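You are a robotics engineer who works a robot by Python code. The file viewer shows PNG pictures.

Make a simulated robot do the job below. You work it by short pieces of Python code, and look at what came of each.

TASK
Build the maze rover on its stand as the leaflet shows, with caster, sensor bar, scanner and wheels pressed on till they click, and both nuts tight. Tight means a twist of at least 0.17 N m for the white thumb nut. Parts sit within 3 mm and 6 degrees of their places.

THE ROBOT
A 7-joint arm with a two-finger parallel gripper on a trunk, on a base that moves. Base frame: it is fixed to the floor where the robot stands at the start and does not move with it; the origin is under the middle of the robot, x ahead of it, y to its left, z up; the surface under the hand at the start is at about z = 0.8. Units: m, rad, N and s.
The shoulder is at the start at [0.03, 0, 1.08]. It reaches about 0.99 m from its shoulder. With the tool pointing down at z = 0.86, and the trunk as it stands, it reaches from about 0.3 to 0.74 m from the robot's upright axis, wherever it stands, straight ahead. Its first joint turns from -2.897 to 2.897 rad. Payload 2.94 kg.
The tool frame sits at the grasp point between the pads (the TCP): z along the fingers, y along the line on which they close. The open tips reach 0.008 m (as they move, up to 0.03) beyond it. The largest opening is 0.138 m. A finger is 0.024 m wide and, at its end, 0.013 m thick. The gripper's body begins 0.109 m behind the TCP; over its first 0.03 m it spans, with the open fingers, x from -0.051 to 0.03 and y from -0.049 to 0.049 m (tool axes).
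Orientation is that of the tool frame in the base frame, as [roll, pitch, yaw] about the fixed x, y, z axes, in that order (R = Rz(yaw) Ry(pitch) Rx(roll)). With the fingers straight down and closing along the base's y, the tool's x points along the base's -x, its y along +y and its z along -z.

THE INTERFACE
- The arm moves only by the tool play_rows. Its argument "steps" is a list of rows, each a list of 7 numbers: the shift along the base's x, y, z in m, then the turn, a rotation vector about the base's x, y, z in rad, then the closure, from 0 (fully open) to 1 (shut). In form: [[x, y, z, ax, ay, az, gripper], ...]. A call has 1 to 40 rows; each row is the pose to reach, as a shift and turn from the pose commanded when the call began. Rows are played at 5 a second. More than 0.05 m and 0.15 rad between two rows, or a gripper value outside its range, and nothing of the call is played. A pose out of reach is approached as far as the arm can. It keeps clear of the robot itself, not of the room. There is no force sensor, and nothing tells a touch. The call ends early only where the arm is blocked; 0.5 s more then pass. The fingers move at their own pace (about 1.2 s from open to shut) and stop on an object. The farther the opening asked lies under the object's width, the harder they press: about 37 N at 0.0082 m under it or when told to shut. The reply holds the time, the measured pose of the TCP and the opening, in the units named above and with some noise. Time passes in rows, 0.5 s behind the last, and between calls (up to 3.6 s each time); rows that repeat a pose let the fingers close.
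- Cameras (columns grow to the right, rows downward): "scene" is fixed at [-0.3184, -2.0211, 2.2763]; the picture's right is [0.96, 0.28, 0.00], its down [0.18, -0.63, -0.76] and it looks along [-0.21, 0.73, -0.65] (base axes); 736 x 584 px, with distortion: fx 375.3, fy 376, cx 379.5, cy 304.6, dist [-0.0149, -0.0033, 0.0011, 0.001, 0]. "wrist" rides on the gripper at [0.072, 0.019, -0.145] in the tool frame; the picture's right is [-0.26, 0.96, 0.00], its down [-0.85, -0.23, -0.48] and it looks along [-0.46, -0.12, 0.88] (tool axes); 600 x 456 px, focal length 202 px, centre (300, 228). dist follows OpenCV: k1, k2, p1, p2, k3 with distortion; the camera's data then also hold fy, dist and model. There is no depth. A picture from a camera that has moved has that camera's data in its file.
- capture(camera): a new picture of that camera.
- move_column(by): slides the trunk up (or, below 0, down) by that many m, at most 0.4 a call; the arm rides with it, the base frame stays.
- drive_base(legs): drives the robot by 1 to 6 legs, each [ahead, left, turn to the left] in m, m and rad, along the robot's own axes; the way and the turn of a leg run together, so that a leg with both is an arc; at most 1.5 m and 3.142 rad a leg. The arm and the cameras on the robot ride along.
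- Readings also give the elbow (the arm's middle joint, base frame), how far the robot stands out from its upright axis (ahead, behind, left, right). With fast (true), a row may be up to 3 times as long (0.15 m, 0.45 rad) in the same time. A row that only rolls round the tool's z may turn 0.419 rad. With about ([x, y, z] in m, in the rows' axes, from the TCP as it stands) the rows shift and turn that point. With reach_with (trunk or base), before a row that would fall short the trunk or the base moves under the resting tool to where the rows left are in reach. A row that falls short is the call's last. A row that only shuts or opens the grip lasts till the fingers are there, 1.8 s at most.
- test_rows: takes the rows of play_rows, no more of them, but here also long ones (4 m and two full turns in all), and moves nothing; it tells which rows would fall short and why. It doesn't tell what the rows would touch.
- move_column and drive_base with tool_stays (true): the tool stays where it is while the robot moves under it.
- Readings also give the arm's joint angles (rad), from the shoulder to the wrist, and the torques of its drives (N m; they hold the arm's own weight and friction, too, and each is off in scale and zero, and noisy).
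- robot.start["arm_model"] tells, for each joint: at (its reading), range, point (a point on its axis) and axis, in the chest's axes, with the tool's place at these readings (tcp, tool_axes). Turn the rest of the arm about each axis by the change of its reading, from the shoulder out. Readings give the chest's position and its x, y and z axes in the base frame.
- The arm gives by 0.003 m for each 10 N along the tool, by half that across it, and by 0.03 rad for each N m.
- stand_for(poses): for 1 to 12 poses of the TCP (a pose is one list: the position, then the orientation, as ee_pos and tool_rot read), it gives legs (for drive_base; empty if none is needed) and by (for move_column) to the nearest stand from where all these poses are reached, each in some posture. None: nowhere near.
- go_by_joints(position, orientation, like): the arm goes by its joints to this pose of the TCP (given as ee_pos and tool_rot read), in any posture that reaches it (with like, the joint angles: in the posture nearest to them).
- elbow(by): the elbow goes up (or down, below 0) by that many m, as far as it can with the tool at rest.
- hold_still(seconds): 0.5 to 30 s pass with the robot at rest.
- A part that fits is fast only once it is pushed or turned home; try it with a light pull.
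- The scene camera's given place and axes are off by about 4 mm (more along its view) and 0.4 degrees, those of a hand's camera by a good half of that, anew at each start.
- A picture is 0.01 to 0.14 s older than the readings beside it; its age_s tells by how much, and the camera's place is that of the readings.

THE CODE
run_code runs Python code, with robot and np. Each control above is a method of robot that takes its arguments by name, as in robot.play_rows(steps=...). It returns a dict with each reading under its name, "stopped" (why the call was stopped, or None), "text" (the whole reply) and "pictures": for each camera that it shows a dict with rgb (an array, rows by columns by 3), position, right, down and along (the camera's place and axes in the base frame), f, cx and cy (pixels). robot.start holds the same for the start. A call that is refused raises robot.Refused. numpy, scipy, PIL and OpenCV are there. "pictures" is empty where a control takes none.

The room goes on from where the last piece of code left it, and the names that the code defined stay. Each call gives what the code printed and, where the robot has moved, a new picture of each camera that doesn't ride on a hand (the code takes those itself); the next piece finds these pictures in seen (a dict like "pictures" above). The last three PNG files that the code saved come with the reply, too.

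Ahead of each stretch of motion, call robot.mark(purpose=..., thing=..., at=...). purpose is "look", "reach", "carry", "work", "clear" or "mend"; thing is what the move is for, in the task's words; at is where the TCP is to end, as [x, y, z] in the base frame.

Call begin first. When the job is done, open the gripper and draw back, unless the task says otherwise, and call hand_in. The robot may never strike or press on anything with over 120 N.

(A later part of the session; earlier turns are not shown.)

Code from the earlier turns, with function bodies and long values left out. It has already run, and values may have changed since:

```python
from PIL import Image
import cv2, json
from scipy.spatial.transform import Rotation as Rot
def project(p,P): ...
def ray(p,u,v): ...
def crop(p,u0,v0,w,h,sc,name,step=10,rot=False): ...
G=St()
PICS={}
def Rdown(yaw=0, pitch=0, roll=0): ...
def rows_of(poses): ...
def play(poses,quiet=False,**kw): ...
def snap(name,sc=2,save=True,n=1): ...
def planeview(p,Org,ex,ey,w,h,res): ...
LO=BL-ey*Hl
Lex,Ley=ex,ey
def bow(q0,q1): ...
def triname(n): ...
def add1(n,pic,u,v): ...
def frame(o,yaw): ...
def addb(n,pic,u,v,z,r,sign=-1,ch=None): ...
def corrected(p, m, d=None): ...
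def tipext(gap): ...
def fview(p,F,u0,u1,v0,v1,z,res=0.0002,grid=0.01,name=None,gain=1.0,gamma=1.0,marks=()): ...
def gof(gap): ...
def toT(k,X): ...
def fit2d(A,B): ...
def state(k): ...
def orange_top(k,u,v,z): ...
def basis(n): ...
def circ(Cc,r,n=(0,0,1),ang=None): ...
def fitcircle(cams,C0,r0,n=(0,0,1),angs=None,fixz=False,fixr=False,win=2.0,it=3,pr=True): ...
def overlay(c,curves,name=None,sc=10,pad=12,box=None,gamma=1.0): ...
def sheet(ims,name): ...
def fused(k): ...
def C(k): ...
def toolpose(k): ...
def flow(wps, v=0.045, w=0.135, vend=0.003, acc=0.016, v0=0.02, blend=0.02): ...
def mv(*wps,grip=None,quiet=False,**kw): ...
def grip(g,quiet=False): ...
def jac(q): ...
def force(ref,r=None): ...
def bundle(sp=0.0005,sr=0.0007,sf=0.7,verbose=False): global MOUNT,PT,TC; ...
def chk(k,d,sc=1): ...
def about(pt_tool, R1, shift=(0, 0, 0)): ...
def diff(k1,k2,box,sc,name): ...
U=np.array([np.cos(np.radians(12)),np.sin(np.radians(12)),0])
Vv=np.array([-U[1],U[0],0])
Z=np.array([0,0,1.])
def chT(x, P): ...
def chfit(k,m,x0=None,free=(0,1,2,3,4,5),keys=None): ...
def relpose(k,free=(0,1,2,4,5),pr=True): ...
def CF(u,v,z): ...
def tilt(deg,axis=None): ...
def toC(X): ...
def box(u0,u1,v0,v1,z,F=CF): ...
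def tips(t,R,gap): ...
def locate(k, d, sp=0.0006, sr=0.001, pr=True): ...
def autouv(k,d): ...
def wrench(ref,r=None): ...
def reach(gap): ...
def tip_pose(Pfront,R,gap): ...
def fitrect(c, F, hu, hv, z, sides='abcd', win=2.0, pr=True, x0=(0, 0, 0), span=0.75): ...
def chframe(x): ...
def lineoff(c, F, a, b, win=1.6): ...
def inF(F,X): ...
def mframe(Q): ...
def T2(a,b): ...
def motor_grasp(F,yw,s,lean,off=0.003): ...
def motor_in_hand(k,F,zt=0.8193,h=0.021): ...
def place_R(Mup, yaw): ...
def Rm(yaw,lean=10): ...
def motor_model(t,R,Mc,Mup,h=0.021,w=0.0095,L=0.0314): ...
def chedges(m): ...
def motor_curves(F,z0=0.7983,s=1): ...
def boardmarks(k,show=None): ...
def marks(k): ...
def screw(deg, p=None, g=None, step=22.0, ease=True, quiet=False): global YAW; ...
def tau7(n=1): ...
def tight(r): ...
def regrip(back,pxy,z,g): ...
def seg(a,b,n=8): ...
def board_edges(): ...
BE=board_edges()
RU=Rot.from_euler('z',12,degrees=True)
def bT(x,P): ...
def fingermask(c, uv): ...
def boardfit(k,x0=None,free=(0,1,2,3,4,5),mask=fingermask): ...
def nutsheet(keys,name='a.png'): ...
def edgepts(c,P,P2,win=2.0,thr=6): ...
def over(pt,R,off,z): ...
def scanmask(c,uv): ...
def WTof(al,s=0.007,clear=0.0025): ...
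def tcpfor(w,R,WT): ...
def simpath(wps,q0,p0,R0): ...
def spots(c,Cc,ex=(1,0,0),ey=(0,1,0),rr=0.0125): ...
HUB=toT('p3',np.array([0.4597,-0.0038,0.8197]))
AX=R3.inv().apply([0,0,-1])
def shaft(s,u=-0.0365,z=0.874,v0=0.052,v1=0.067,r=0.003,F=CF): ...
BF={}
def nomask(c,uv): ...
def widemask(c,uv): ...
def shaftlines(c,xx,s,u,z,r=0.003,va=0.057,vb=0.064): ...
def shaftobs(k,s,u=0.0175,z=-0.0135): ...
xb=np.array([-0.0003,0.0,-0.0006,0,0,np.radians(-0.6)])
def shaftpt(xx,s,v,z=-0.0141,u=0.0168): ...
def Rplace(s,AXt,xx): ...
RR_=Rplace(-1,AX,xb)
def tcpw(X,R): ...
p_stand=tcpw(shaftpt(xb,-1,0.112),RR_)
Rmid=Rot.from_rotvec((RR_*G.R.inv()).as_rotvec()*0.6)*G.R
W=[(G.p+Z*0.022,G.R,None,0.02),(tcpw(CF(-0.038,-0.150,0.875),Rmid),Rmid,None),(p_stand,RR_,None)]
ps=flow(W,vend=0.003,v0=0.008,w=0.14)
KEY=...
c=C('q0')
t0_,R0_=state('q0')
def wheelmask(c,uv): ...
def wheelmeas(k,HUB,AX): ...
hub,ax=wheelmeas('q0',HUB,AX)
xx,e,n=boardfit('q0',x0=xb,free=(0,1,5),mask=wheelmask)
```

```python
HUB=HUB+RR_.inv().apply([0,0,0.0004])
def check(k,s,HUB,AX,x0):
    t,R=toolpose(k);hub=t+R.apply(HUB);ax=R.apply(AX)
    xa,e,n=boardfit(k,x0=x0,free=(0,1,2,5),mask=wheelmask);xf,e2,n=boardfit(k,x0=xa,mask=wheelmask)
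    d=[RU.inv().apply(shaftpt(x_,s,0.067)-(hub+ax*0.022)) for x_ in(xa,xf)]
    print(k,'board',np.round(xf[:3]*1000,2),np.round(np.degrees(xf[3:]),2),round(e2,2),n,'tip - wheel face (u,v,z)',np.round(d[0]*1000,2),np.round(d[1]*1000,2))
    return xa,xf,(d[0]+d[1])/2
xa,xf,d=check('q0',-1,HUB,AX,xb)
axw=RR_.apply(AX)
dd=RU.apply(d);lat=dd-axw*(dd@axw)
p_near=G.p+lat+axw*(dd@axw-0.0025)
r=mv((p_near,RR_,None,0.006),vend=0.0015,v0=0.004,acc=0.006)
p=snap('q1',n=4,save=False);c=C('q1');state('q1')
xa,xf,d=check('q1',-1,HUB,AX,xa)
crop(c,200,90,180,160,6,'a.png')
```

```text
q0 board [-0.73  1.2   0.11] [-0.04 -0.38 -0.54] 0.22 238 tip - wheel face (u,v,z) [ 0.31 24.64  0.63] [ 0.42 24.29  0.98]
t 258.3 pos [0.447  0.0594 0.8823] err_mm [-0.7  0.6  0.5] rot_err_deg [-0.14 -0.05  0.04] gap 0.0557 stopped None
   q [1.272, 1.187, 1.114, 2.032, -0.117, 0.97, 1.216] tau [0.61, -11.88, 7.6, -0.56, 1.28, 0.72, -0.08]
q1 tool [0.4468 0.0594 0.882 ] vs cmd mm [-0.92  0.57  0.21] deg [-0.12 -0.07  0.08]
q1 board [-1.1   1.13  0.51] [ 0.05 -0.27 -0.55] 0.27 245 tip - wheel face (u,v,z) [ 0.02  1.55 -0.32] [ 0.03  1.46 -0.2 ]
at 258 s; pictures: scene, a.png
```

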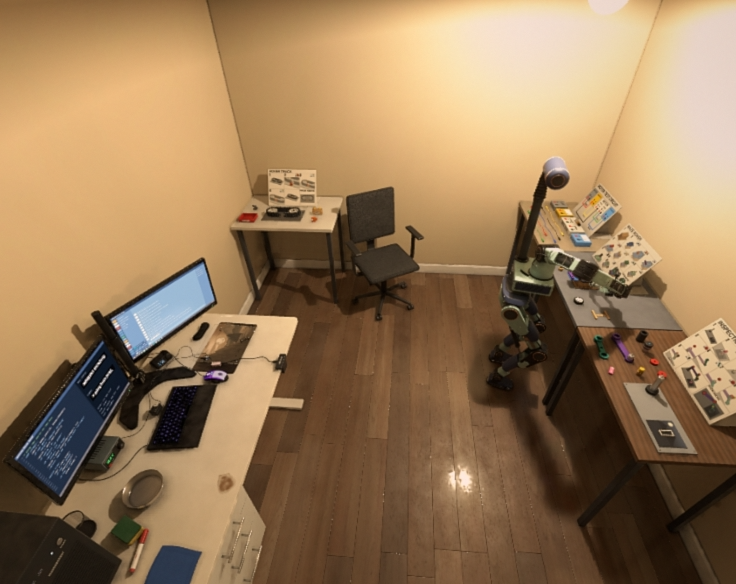

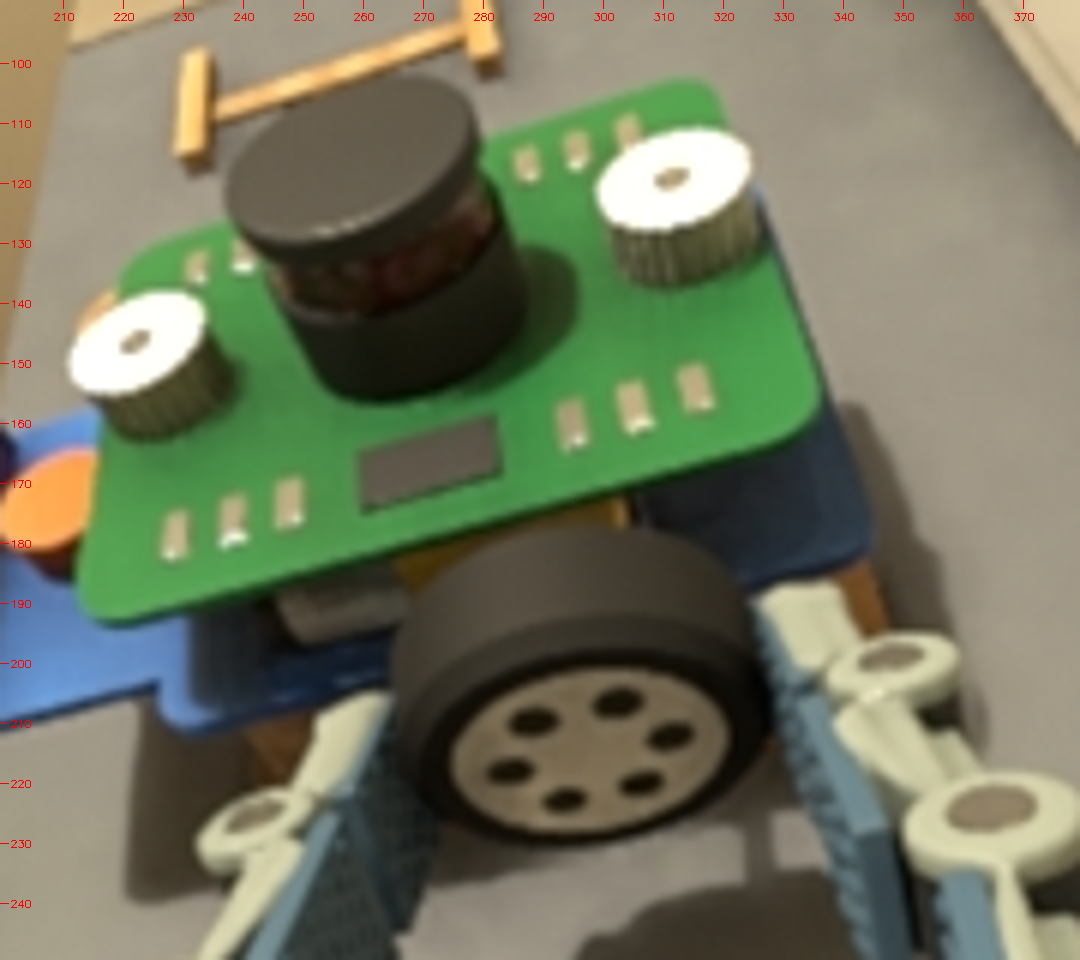

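```python
REF=G.last;p_in=G.p-Z*0.0002
r=mv((p_in+axw*0.007,RR_,None,0.002),vend=0.0015,v0=0.002);print('F',np.round(RU.inv().apply(force(REF)),1))
p=snap('q2',n=3,save=False);c=C('q2');state('q2')
xa,xf,d=check('q2',-1,HUB,AX,xa);wheelmeas('q2',HUB,AX)
crop(c,200,90,180,160,6,'a.png')
```

```text
t 259.5 pos [0.4452 0.0673 0.8816] err_mm [-1.1  1.6 -0. ] rot_err_deg [-0.14 -0.05 -0.07] gap 0.0557 stopped None
   q [1.267, 1.185, 1.115, 2.046, -0.113, 0.953, 1.22] tau [0.55, -12.12, 7.35, -0.25, 1.24, 0.55, 0.02]
F [ 0.4  0.7 -0.9]
q2 tool [0.4454 0.0665 0.8816] vs cmd mm [-0.95  0.87  0.02] deg [-0.08 -0.07 -0.01]
q2 board [-0.54  2.52  0.23] [-0.37 -0.01 -0.53] 0.2 222 tip - wheel face (u,v,z) [ 0.34 -4.68 -0.09] [ 0.39 -4.55  0.29]
spots rel [0.05 0.   0.4 ] ring 12.09 ell 0.1 hub rel [-0.06  0.   -0.42] dia 40.05
at 260 s; pictures: scene, a.png
```

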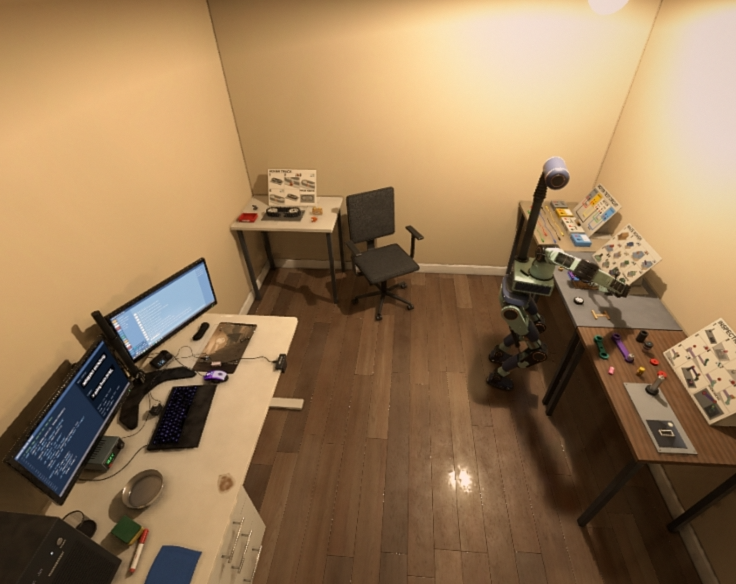

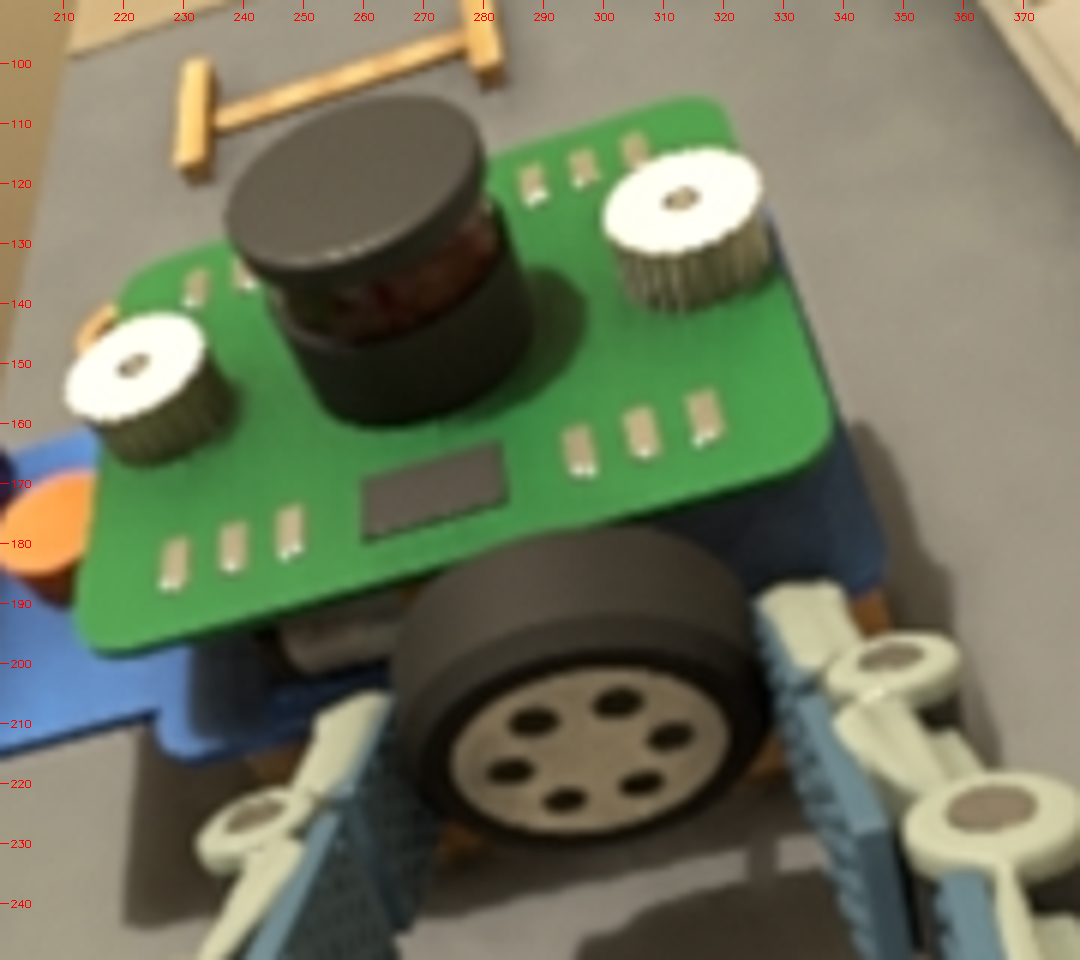

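```python
robot.mark(purpose='work',thing='wheel',at=[float(x) for x in p_in+axw*0.013])
REF=G.last
r=mv((p_in+axw*0.0155,RR_,None,0.002),vend=0.0015,v0=0.002);print('F',np.round(RU.inv().apply(force(REF)),1))
p=snap('q3',n=3,save=False);c=C('q3');state('q3')
xa,xf,d=check('q3',-1,HUB,AX,xa);wheelmeas('q3',HUB,AX)
crop(c,200,90,180,160,6,'a.png')
```

```text
t 260.8 pos [0.4437 0.0726 0.8812] err_mm [-0.9 -1.4 -0.4] rot_err_deg [-0.14 -0.05 -0.07] gap 0.0557 stopped None
   q [1.258, 1.182, 1.115, 2.059, -0.11, 0.934, 1.223] tau [-0.71, -11.51, 7.6, 0.78, 1.21, 0.99, -0.02]
F [-1.4  2.2 -0.6]
q3 tool [0.444  0.0731 0.8819] vs cmd mm [-0.6  -0.86  0.23] deg [-0.09 -0.04 -0.03]
q3 board [-0.68  3.49  0.41] [-0.36  0.01 -0.11] 0.19 220 tip - wheel face (u,v,z) [ 0.51 -9.77 -0.36] [  0.65 -10.19   0.25]
spots rel [ 0.08 -0.    0.4 ] ring 12.12 ell 0.07 hub rel [-0.06  0.   -0.43] dia 40.07
at 261 s; pictures: scene, a.png
```

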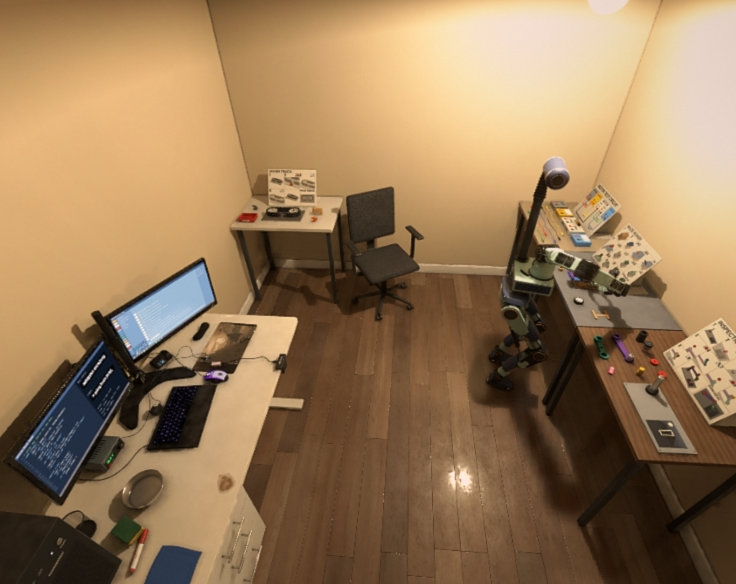

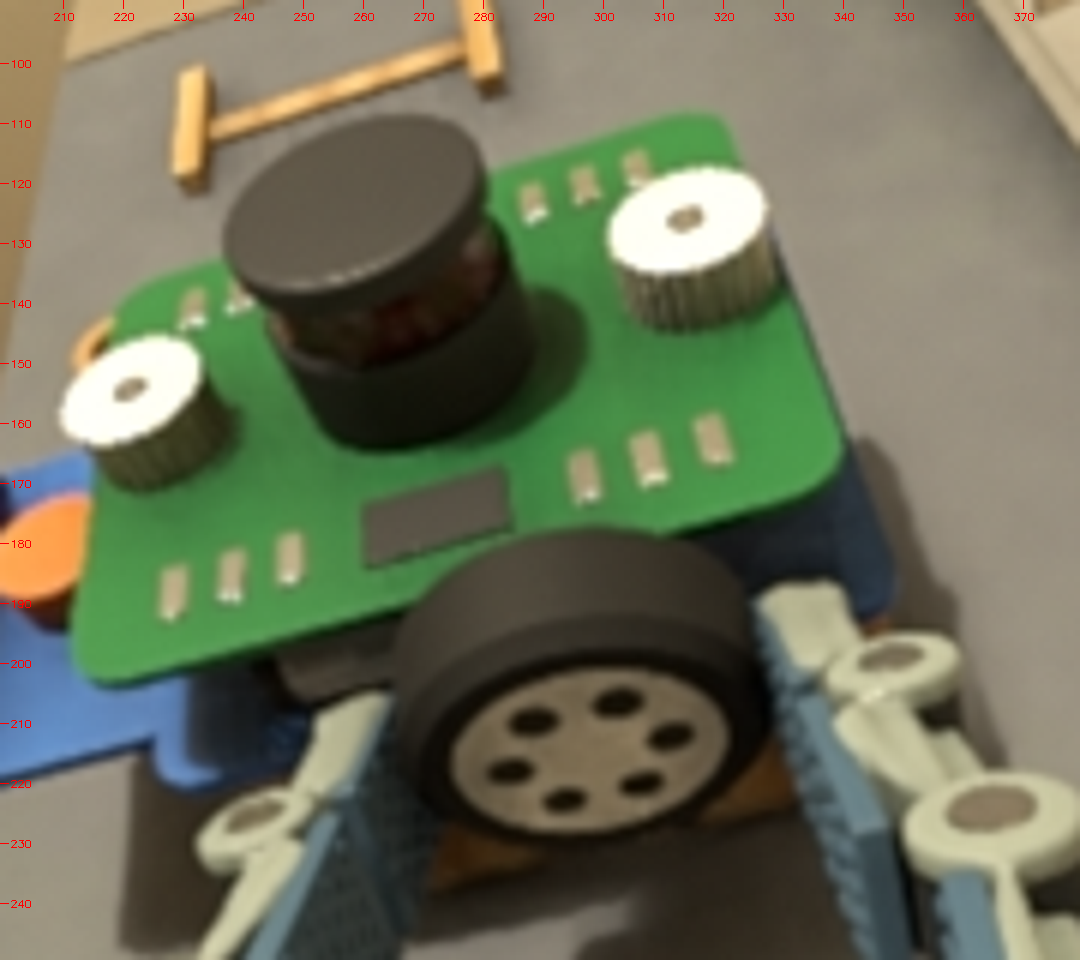

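```python
r=mv((p_in+axw*0.0215,RR_,None,0.002),vend=0.0015,v0=0.002);print('F',np.round(RU.inv().apply(force(REF)),1))
p=snap('q4',n=3,save=False);c=C('q4');state('q4')
xa,xf,d=check('q4',-1,HUB,AX,xa);wheelmeas('q4',HUB,AX)
diff('q3','q4',(180,80,220,180),5,'a.png')
```

```text
t 261.8 pos [0.4438 0.0731 0.8815] err_mm [ 0.4 -6.8 -0.1] rot_err_deg [-0.34 -0.18  0.07] gap 0.0557 stopped None
   q [1.253, 1.176, 1.117, 2.061, -0.11, 0.93, 1.227] tau [-5.05, -9.34, 9.47, 5.45, 2.69, 0.87, 0.13]
F [ 1.1 16.3 -2. ]
q4 tool [0.4436 0.0729 0.8816] vs cmd mm [ 0.15 -6.94 -0.03] deg [-0.34 -0.19  0.12]
q4 board [-1.34  2.95 -0.34] [-0.41 -0.03 -0.12] 0.16 217 tip - wheel face (u,v,z) [  0.41 -10.23  -0.64] [  0.54 -10.6   -0.  ]
spots rel [0.06 0.   0.4 ] ring 12.08 ell 0.07 hub rel [-0.06 -0.   -0.43] dia 40.05
at 262 s; pictures: scene, a.png
```

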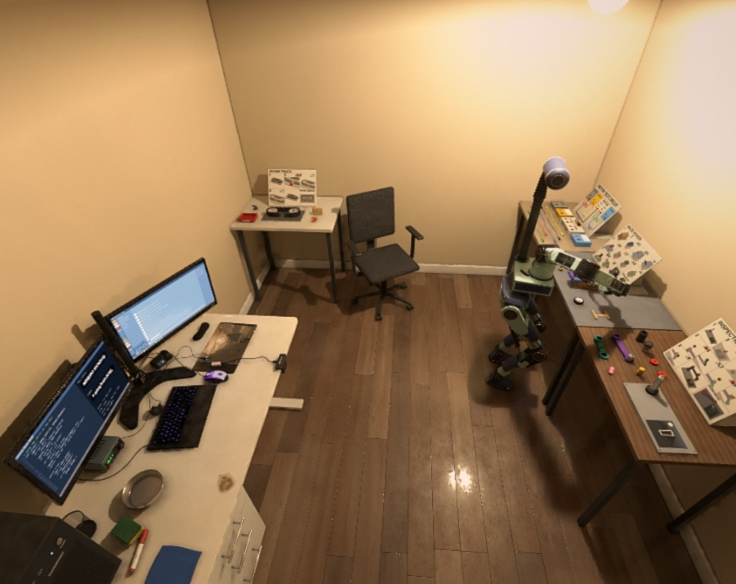

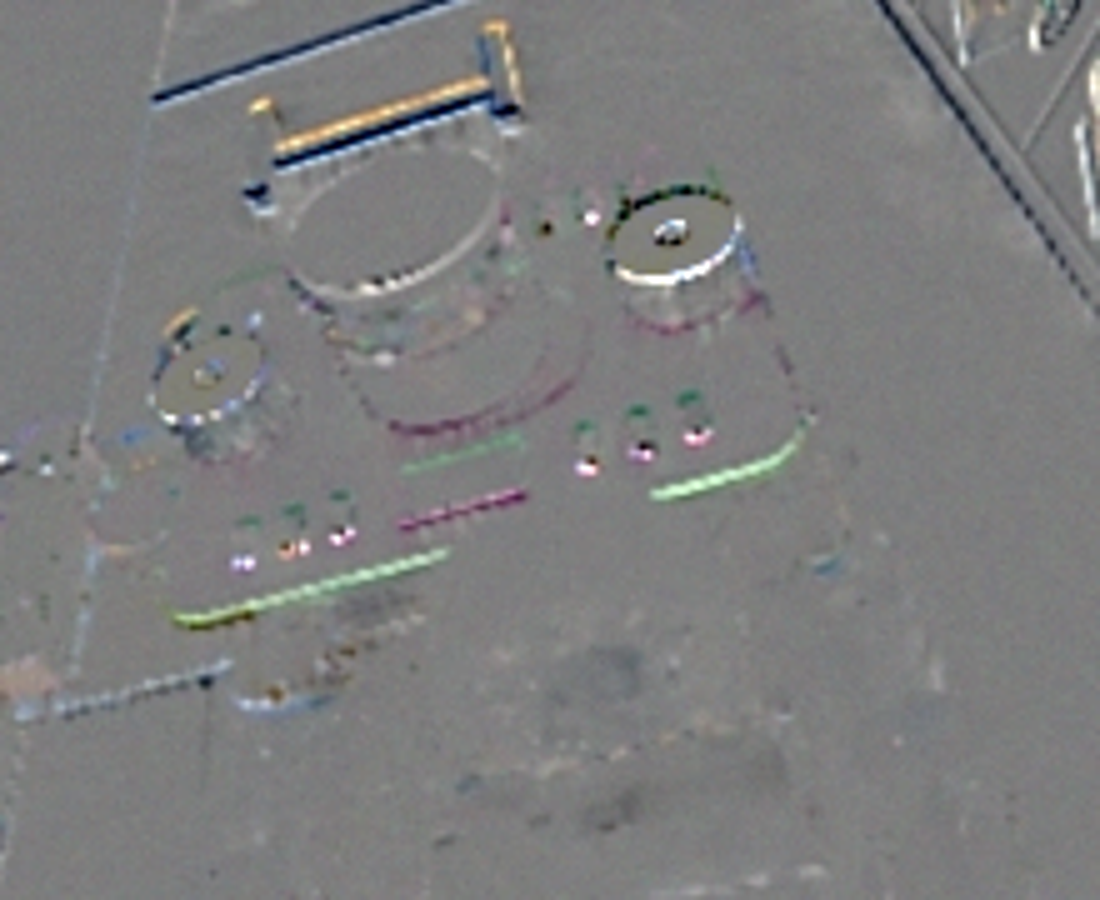

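```python
r=mv((p_in+axw*0.0242,RR_,None,0.002),vend=0.0015,v0=0.002);print('F',np.round(RU.inv().apply(force(REF)),1))
p=snap('q5',n=3,save=False);state('q5');xa,xf,d=check('q5',-1,HUB,AX,xa)
r=mv((p_in+axw*0.0088,RR_,None,0.004),vend=0.0015,v0=0.004);print('F',np.round(RU.inv().apply(force(REF)),1))
p=snap('q6',n=3,save=False);state('q6');xa,xf,d=check('q6',-1,HUB,AX,xa);wheelmeas('q6',HUB,AX)
diff('q4','q5',(180,80,220,180),5,'a.png');diff('q5','q6',(180,80,220,180),5,'b.png')
```

```text
t 262.3 pos [0.4444 0.0731 0.8815] err_mm [ 1.5 -9.4 -0.1] rot_err_deg [-0.52 -0.15  0.22] gap 0.0557 stopped None
   q [1.253, 1.173, 1.117, 2.063, -0.11, 0.929, 1.227] tau [-6.37, -8.46, 10.14, 6.98, 3.17, 0.95, 0.15]
F [ 1.5 20.7 -2.2]
q5 tool [0.4445 0.0732 0.8816] vs cmd mm [ 1.6  -9.3   0.02] deg [-0.5  -0.17  0.17]
q5 board [-0.49  2.9  -0.42] [-0.47  0.01 -0.08] 0.18 217 tip - wheel face (u,v,z) [  0.38 -10.3   -0.73] [  0.49 -10.73   0.03]
t 263.6 pos [0.4449 0.0675 0.8823] err_mm [-1.   0.1  0.7] rot_err_deg [ 0.03 -0.01  0.04] gap 0.0557 stopped None
   q [1.262, 1.178, 1.11, 2.049, -0.105, 0.948, 1.213] tau [0.42, -12.42, 7.67, -0.62, 1.2, 0.65, -0.01]
F [-0.3 -0.8  0.6]
q6 tool [0.4449 0.0677 0.8815] vs cmd mm [-1.1   0.23 -0.08] deg [ 0.01 -0.01  0.05]
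q6 board [-0.77  1.86 -0.15] [-0.35  0.06 -0.13] 0.21 218 tip - wheel face (u,v,z) [ 0.78 -6.08 -0.59] [ 0.9  -6.32 -0.09]
spots rel [ 0.07 -0.    0.4 ] ring 12.11 ell 0.1 hub rel [-0.08  0.   -0.43] dia 40.07
at 264 s; pictures: scene, a.png, b.png
```

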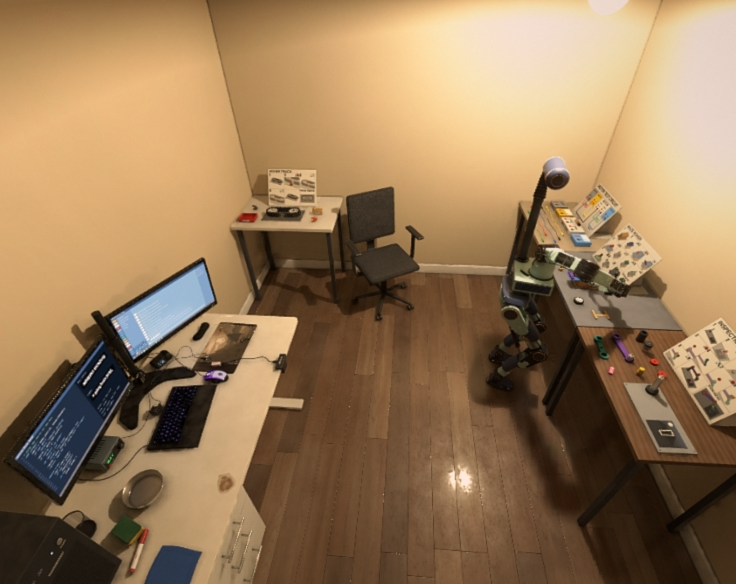

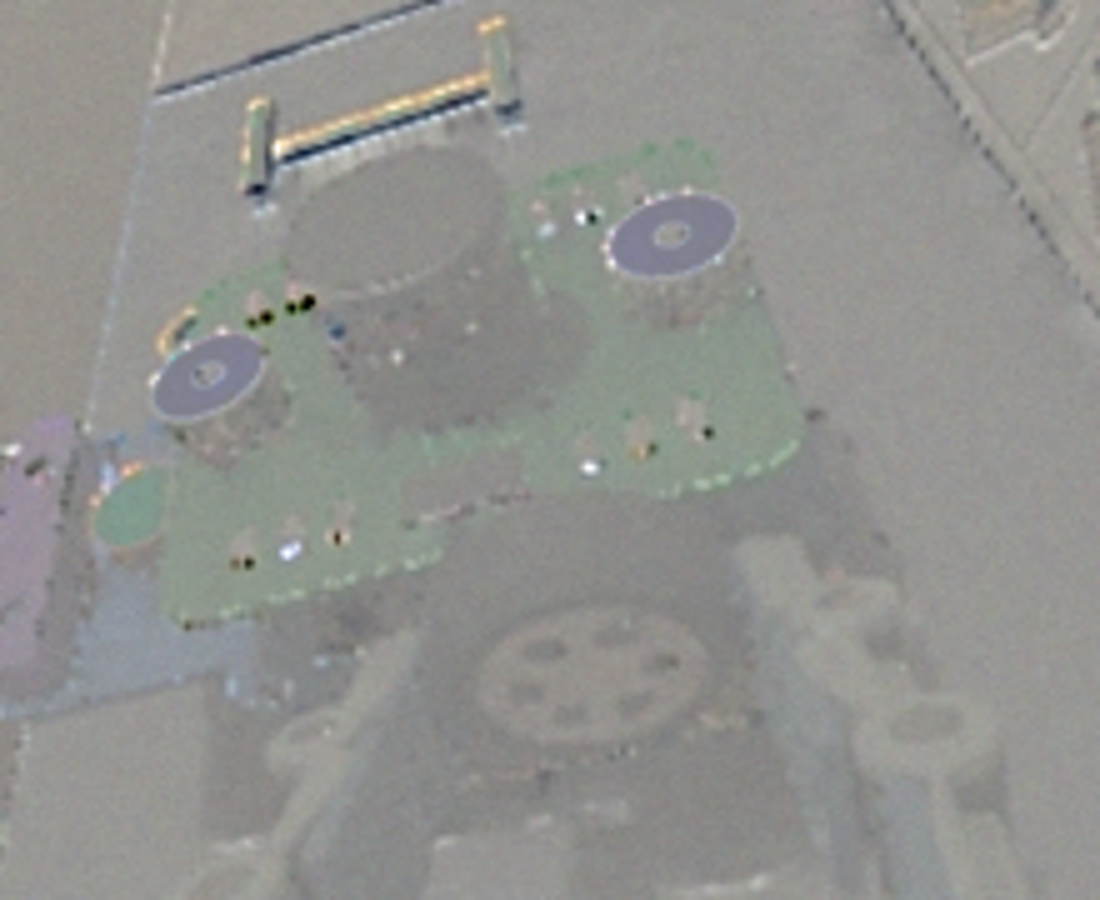

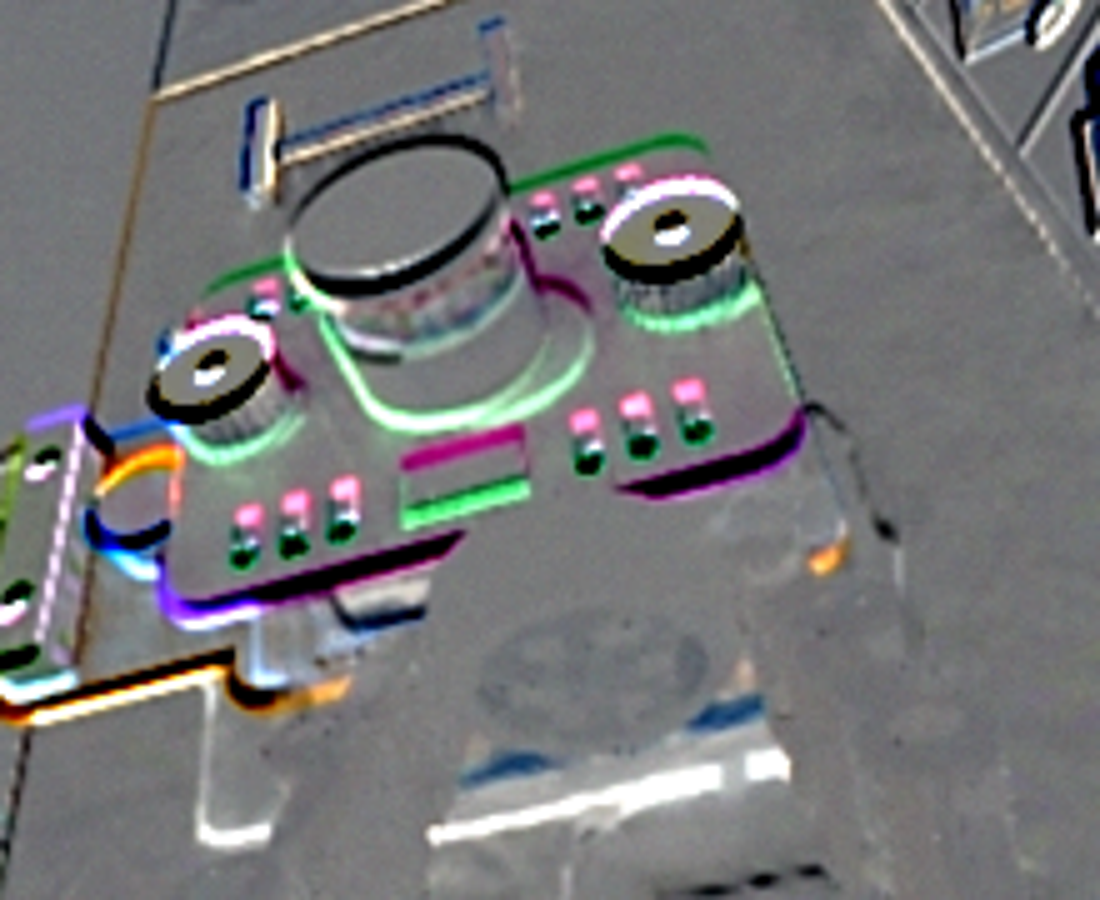

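```python
print(LO,Lex,Ley)
best=[]
for k in PICS:
    try: cc=C(k)
    except Exception: continue
    X=LO+Lex*0.35+Ley*0.05 if False else None
def lfpt(c,u,v):
    n=np.cross(Lex,Ley);d=ray(c,u,v);X=c['position']+d*((LO-c['position'])@n)/(d@n);return np.array([(X-LO)@Lex,(X-LO)@Ley]),X
ab,Xf=lfpt(C('q0'),452,125);print(ab,Xf)
for k in PICS:
    try: cc=C(k)
    except Exception: continue
    if cc['rgb'].shape[1]!=600: continue
    if (Xf-cc['position'])@cc['along']<0.05: continue
    P=project(cc,np.array([Xf+Lex*a+Ley*b for a,b in((-.03,-.04),(.03,-.04),(.03,.04),(-.03,.04))]))
    if P.min()>0 and P[:,0].max()<600 and P[:,1].max()<320: best.append((round(np.linalg.norm(P[1]-P[0])+np.linalg.norm(P[2]-P[3]),1),round(cv2.contourArea(P.astype(np.float32))),k))
print(sorted(best)[::-1][:14])
```

```text
[0.6457153  0.52618643 1.07248526] [ 0.25082229 -0.96692056 -0.04639839] [-0.51203617 -0.0918421  -0.85403981]
[0.34553716 0.24357542] [0.60766429 0.16970897 0.84842979]
[(np.float64(155.7), 8402, 'h3'), (np.float64(145.4), 6859, 'h5'), (np.float64(139.4), 6457, 'j3'), (np.float64(135.2), 7017, 'm10_1'), (np.float64(133.4), 6823, 'm10_0'), (np.float64(127.7), 6239, 'm13'), (np.float64(120.2), 5511, 'm12'), (np.float64(120.2), 5483, 'm13a'), (np.float64(112.4), 5952, 'q4'), (np.float64(112.4), 5951, 'q5'), (np.float64(112.1), 5903, 'q3'), (np.float64(110.1), 5035, 'j6'), (np.float64(109.1), 5686, 'q6'), (np.float64(108.3), 5611, 'q2')]
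at 264 s; pictures: none, as the robot has not moved
```

```python
ims=[]
for k in('j3','m10_1','q4'):
    ims.append(planeview(C(k),Xf-Lex*0.04-Ley*0.048,Lex,Ley,0.08,0.096,0.00016))
Image.fromarray(np.hstack(ims)).save('a.png')
ab2,X2=lfpt(C('q0'),412,76)
ims=[planeview(C(k),X2-Lex*0.05-Ley*0.045,Lex,Ley,0.10,0.09,0.00016) for k in('m4','q4')]
Image.fromarray(np.hstack(ims)).save('b.png')
```

```text
at 264 s; pictures: a.png, b.png
```

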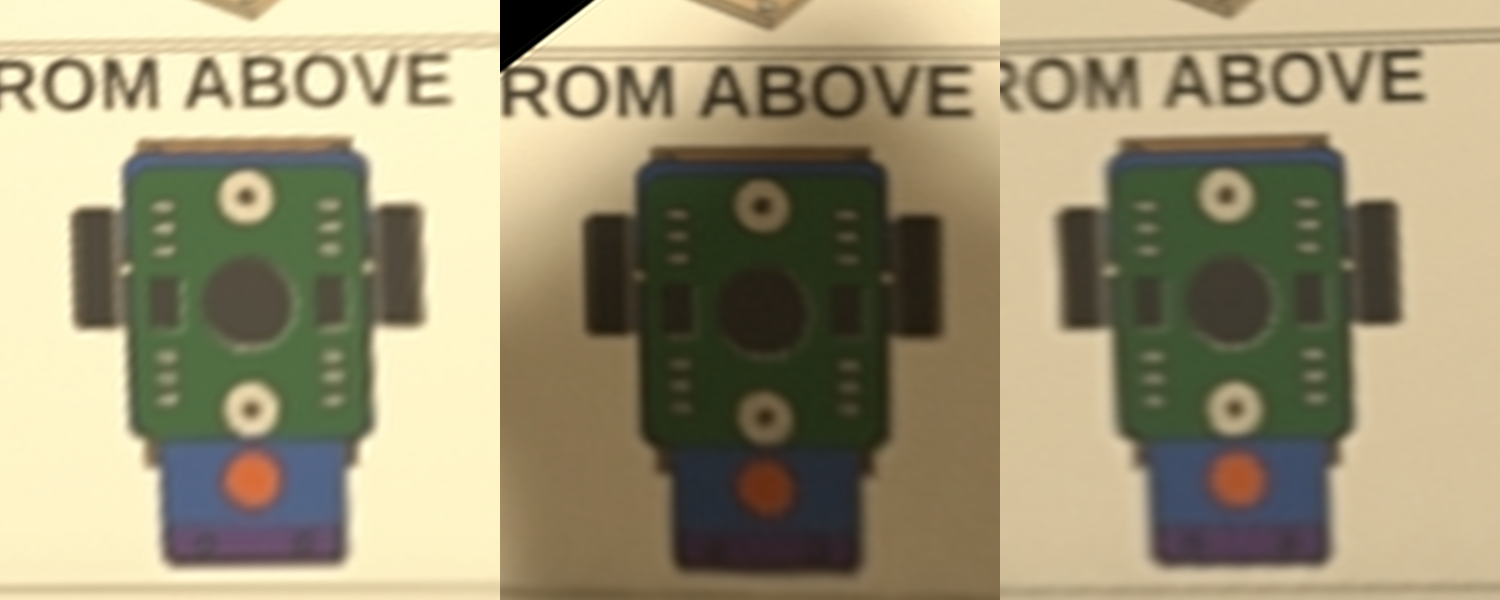

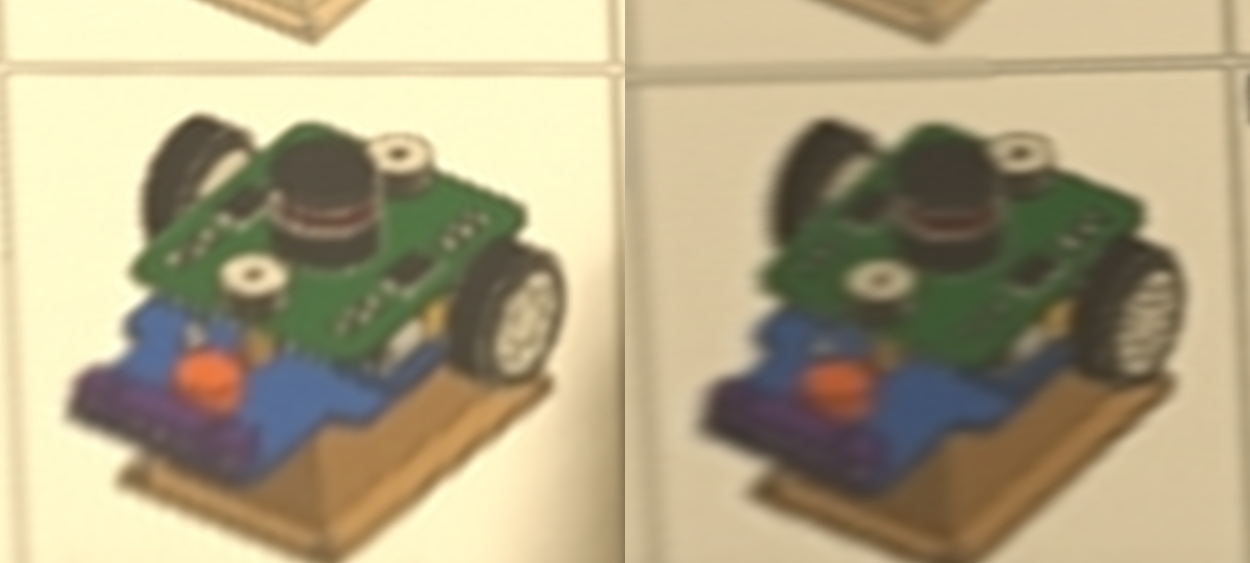

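```python
robot.mark(purpose='mend',thing='wheel',at=[float(x) for x in p_in+axw*0.0145])
r=mv((p_in+axw*0.0005,RR_,None,0.003),vend=0.0015,v0=0.003)
p=snap('q7',n=3,save=False);state('q7');xa,xf,d=check('q7',-1,HUB,AX,xa)
REF=G.last
print('d',np.round(d*1000,2))
crop(C('q7'),200,90,180,160,6,'a.png')
```

```text
t 264.4 pos [0.4464 0.0603 0.8818] err_mm [-1.2  1.   0.2] rot_err_deg [-0.15  0.02  0.21] gap 0.0557 stopped None
   q [1.274, 1.185, 1.115, 2.035, -0.115, 0.969, 1.216] tau [0.2, -11.51, 7.52, -0.55, 1.26, 0.71, -0.05]
q7 tool [0.4463 0.0602 0.8817] vs cmd mm [-1.29  0.87  0.06] deg [-0.05 -0.06  0.14]
q7 board [-0.88  0.3   0.46] [-0.01 -0.23 -0.1 ] 0.29 249 tip - wheel face (u,v,z) [ 1.06  0.04 -0.14] [ 1.11 -0.13  0.11]
d [ 1.08 -0.04 -0.02]
at 264 s; pictures: scene, a.png
```

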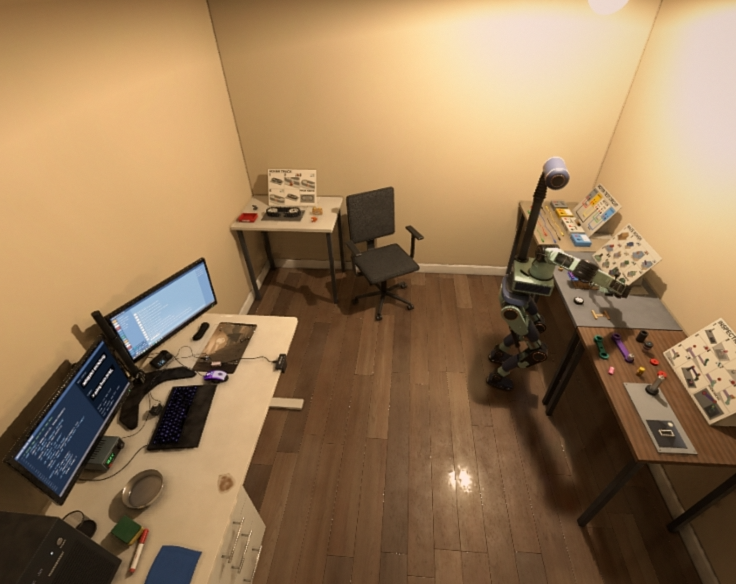

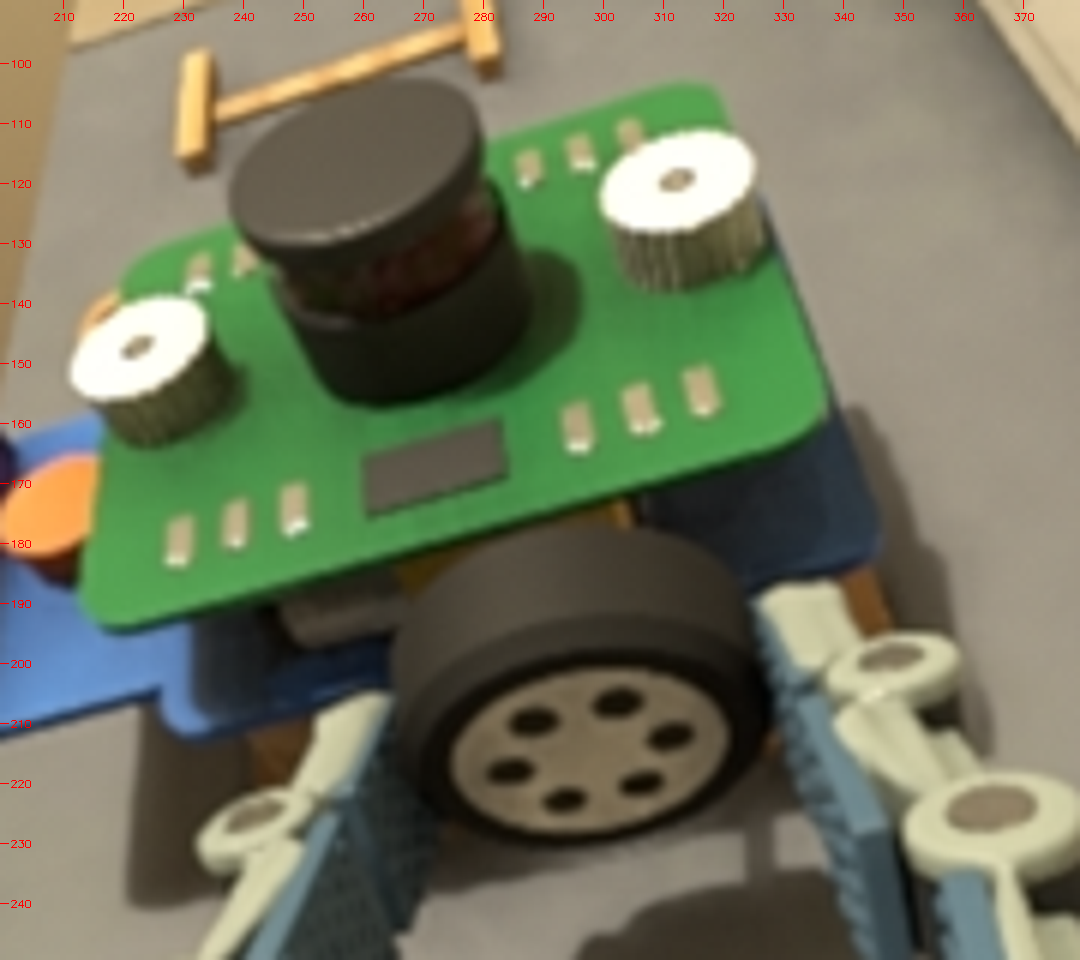

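```python
xs=xa.copy();xs[5]=np.radians(-0.15)
R_new=Rplace(-1,AX,xs);p_new=about(HUB+AX*0.022,R_new)
RR_=R_new;axw=RR_.apply(AX)
p_in=p_new+U*0.0006-axw*0.0005
r=mv((p_in-axw*0.0025,RR_,None,0.002),vend=0.0015,v0=0.002)
p=snap('q8',n=3,save=False);state('q8');xa,xf,d=check('q8',-1,HUB,AX,xa)
```

```text
t 265.1 pos [0.4487 0.0572 0.8819] err_mm [-0.4  0.7  0.3] rot_err_deg [-0.14 -0.01  0.11] gap 0.0557 stopped None
   q [1.267, 1.187, 1.114, 2.018, -0.117, 0.988, 1.213] tau [0.35, -11.65, 7.36, -0.67, 1.17, 0.7, 0.03]
q8 tool [0.4487 0.0575 0.8822] vs cmd mm [-0.35  1.    0.59] deg [-0.09 -0.01  0.14]
q8 board [-0.24  0.65  0.89] [-0.05 -0.31 -0.12] 0.24 241 tip - wheel face (u,v,z) [ 0.14  3.45 -0.21] [0.21 3.28 0.1 ]
at 265 s; pictures: scene
```

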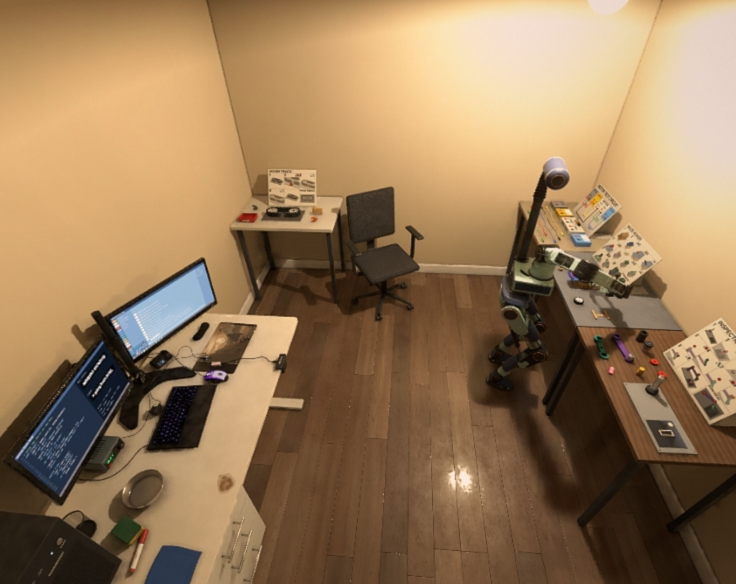

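```python
REF=G.last
robot.mark(purpose='work',thing='wheel',at=[float(x) for x in p_in+axw*0.0145])
r=mv((p_in+axw*0.0185,RR_,None,0.0025),vend=0.002,v0=0.002);print('F',np.round(RU.inv().apply(force(REF)),1))
p=snap('q9',n=3,save=False);state('q9');xa=np.array([-0.0008,0.003,0,0,0,-0.002]);xa,xf,d=check('q9',-1,HUB,AX,xa)
if d[1]<-0.008:
    r=mv((p_in+axw*0.030-Z*0.0005,RR_,None,0.003),vend=0.002,v0=0.002);print('F',np.round(RU.inv().apply(force(REF)),1))
    p=snap('q10',n=3,save=False);state('q10');xa,xf,d=check('q10',-1,HUB,AX,xa);wheelmeas('q10',HUB,AX)
    diff('q9','q10',(180,80,220,180),5,'a.png');diff('q5','q10',(180,80,220,180),5,'b.png')
```

```text
t 267.1 pos [0.4453 0.0727 0.8815] err_mm [ 0.5 -4.4 -0.1] rot_err_deg [-0.21  0.    0.1 ] gap 0.0557 stopped None
   q [1.25, 1.178, 1.115, 2.054, -0.106, 0.939, 1.223] tau [-2.12, -10.82, 9.01, 2.91, 1.98, 0.59, 0.05]
F [ 1.3  9.2 -1.4]
q9 tool [0.4453 0.0731 0.8816] vs cmd mm [ 0.59 -4.01  0.01] deg [-0.19 -0.05  0.04]
q9 board [ 0.09  2.61 -0.03] [-0.51  0.06 -0.08] 0.17 220 tip - wheel face (u,v,z) [  0.39 -10.49  -0.37] [  0.49 -10.75   0.26]
t 268.1 pos [0.4454 0.0729 0.8817] err_mm [  3.  -15.5   0.6] rot_err_deg [-0.36 -0.09  0.11] gap 0.0557 stopped None
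   q [1.243, 1.171, 1.115, 2.056, -0.105, 0.934, 1.225] tau [-10.87, -6.24, 11.63, 9.9, 4.0, 0.24, 0.12]
F [ 5.6 33.7 -6.6]
q10 tool [0.4456 0.0734 0.8822] vs cmd mm [  3.23 -14.93   1.04] deg [-0.36 -0.15  0.1 ]
q10 board [0.2  2.57 0.52] [-0.46 -0.07 -0.05] 0.17 220 tip - wheel face (u,v,z) [  0.24 -10.44  -0.46] [  0.36 -11.02   0.36]
spots rel [0.04 0.   0.38] ring 12.09 ell 0.09 hub rel [-0.08 -0.   -0.42] dia 40.06
at 268 s; pictures: scene, a.png, b.png
```

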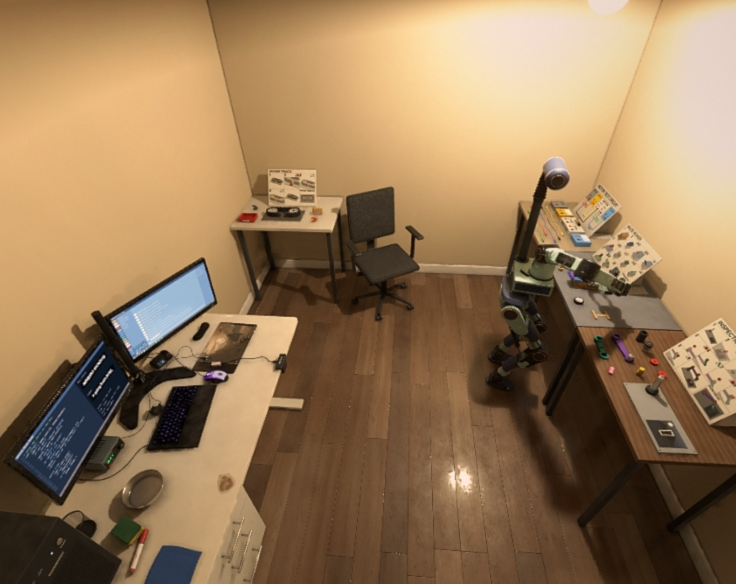

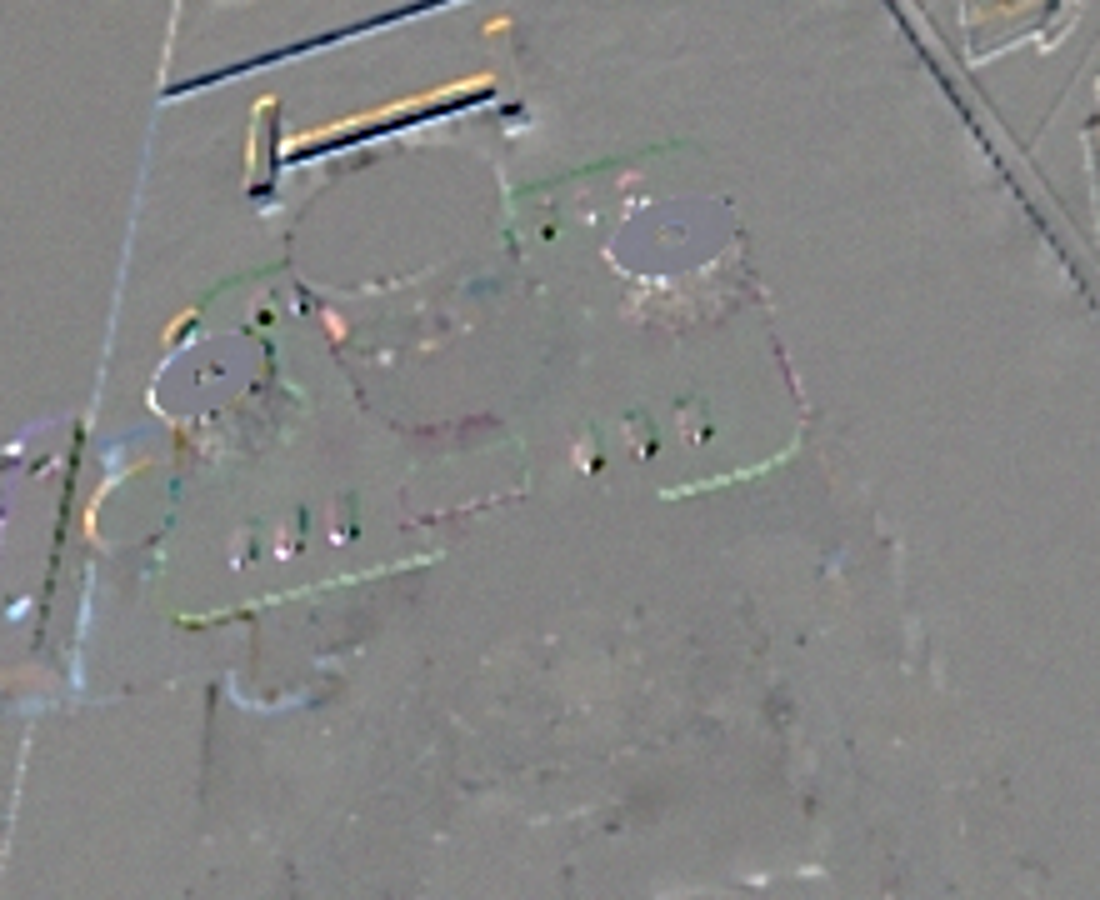

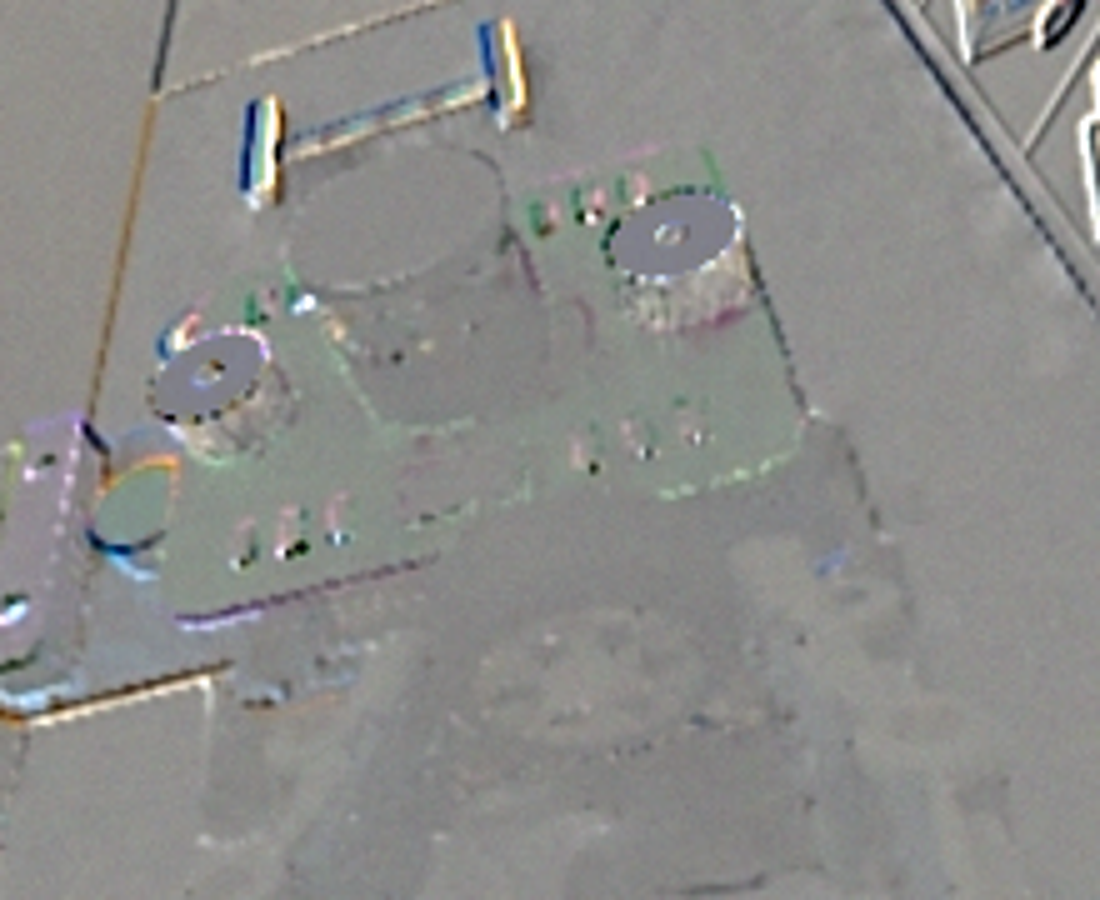

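```python
r=mv((p_in+axw*0.0085,RR_,None,0.005),vend=0.0015,v0=0.005);print('F',np.round(RU.inv().apply(force(REF)),1))
p=snap('q11',n=3,save=False);state('q11');xa,xf,d=check('q11',-1,HUB,AX,xa);wheelmeas('q11',HUB,AX)
diff('q10','q11',(180,80,220,180),5,'b.png')
```

```text
t 269.5 pos [0.4445 0.0677 0.8816] err_mm [-2.3  0.4 -0. ] rot_err_deg [-0.03  0.01  0.22] gap 0.0557 stopped None
   q [1.257, 1.187, 1.114, 2.039, -0.113, 0.96, 1.218] tau [1.41, -12.25, 7.74, 0.11, 0.95, 0.55, 0.01]
F [-0.1 -0.2 -0.8]
q11 tool [0.4451 0.0675 0.8813] vs cmd mm [-1.73  0.15 -0.33] deg [0.02 0.   0.21]
q11 board [-1.61  1.48  0.8 ] [-0.47 -0.08  0.04] 0.21 226 tip - wheel face (u,v,z) [ 0.39 -6.16  0.58] [ 0.5  -6.42  1.29]
spots rel [ 0.05 -0.    0.42] ring 12.05 ell 0.08 hub rel [-0.07  0.   -0.44] dia 40.05
at 270 s; pictures: scene, b.png
```

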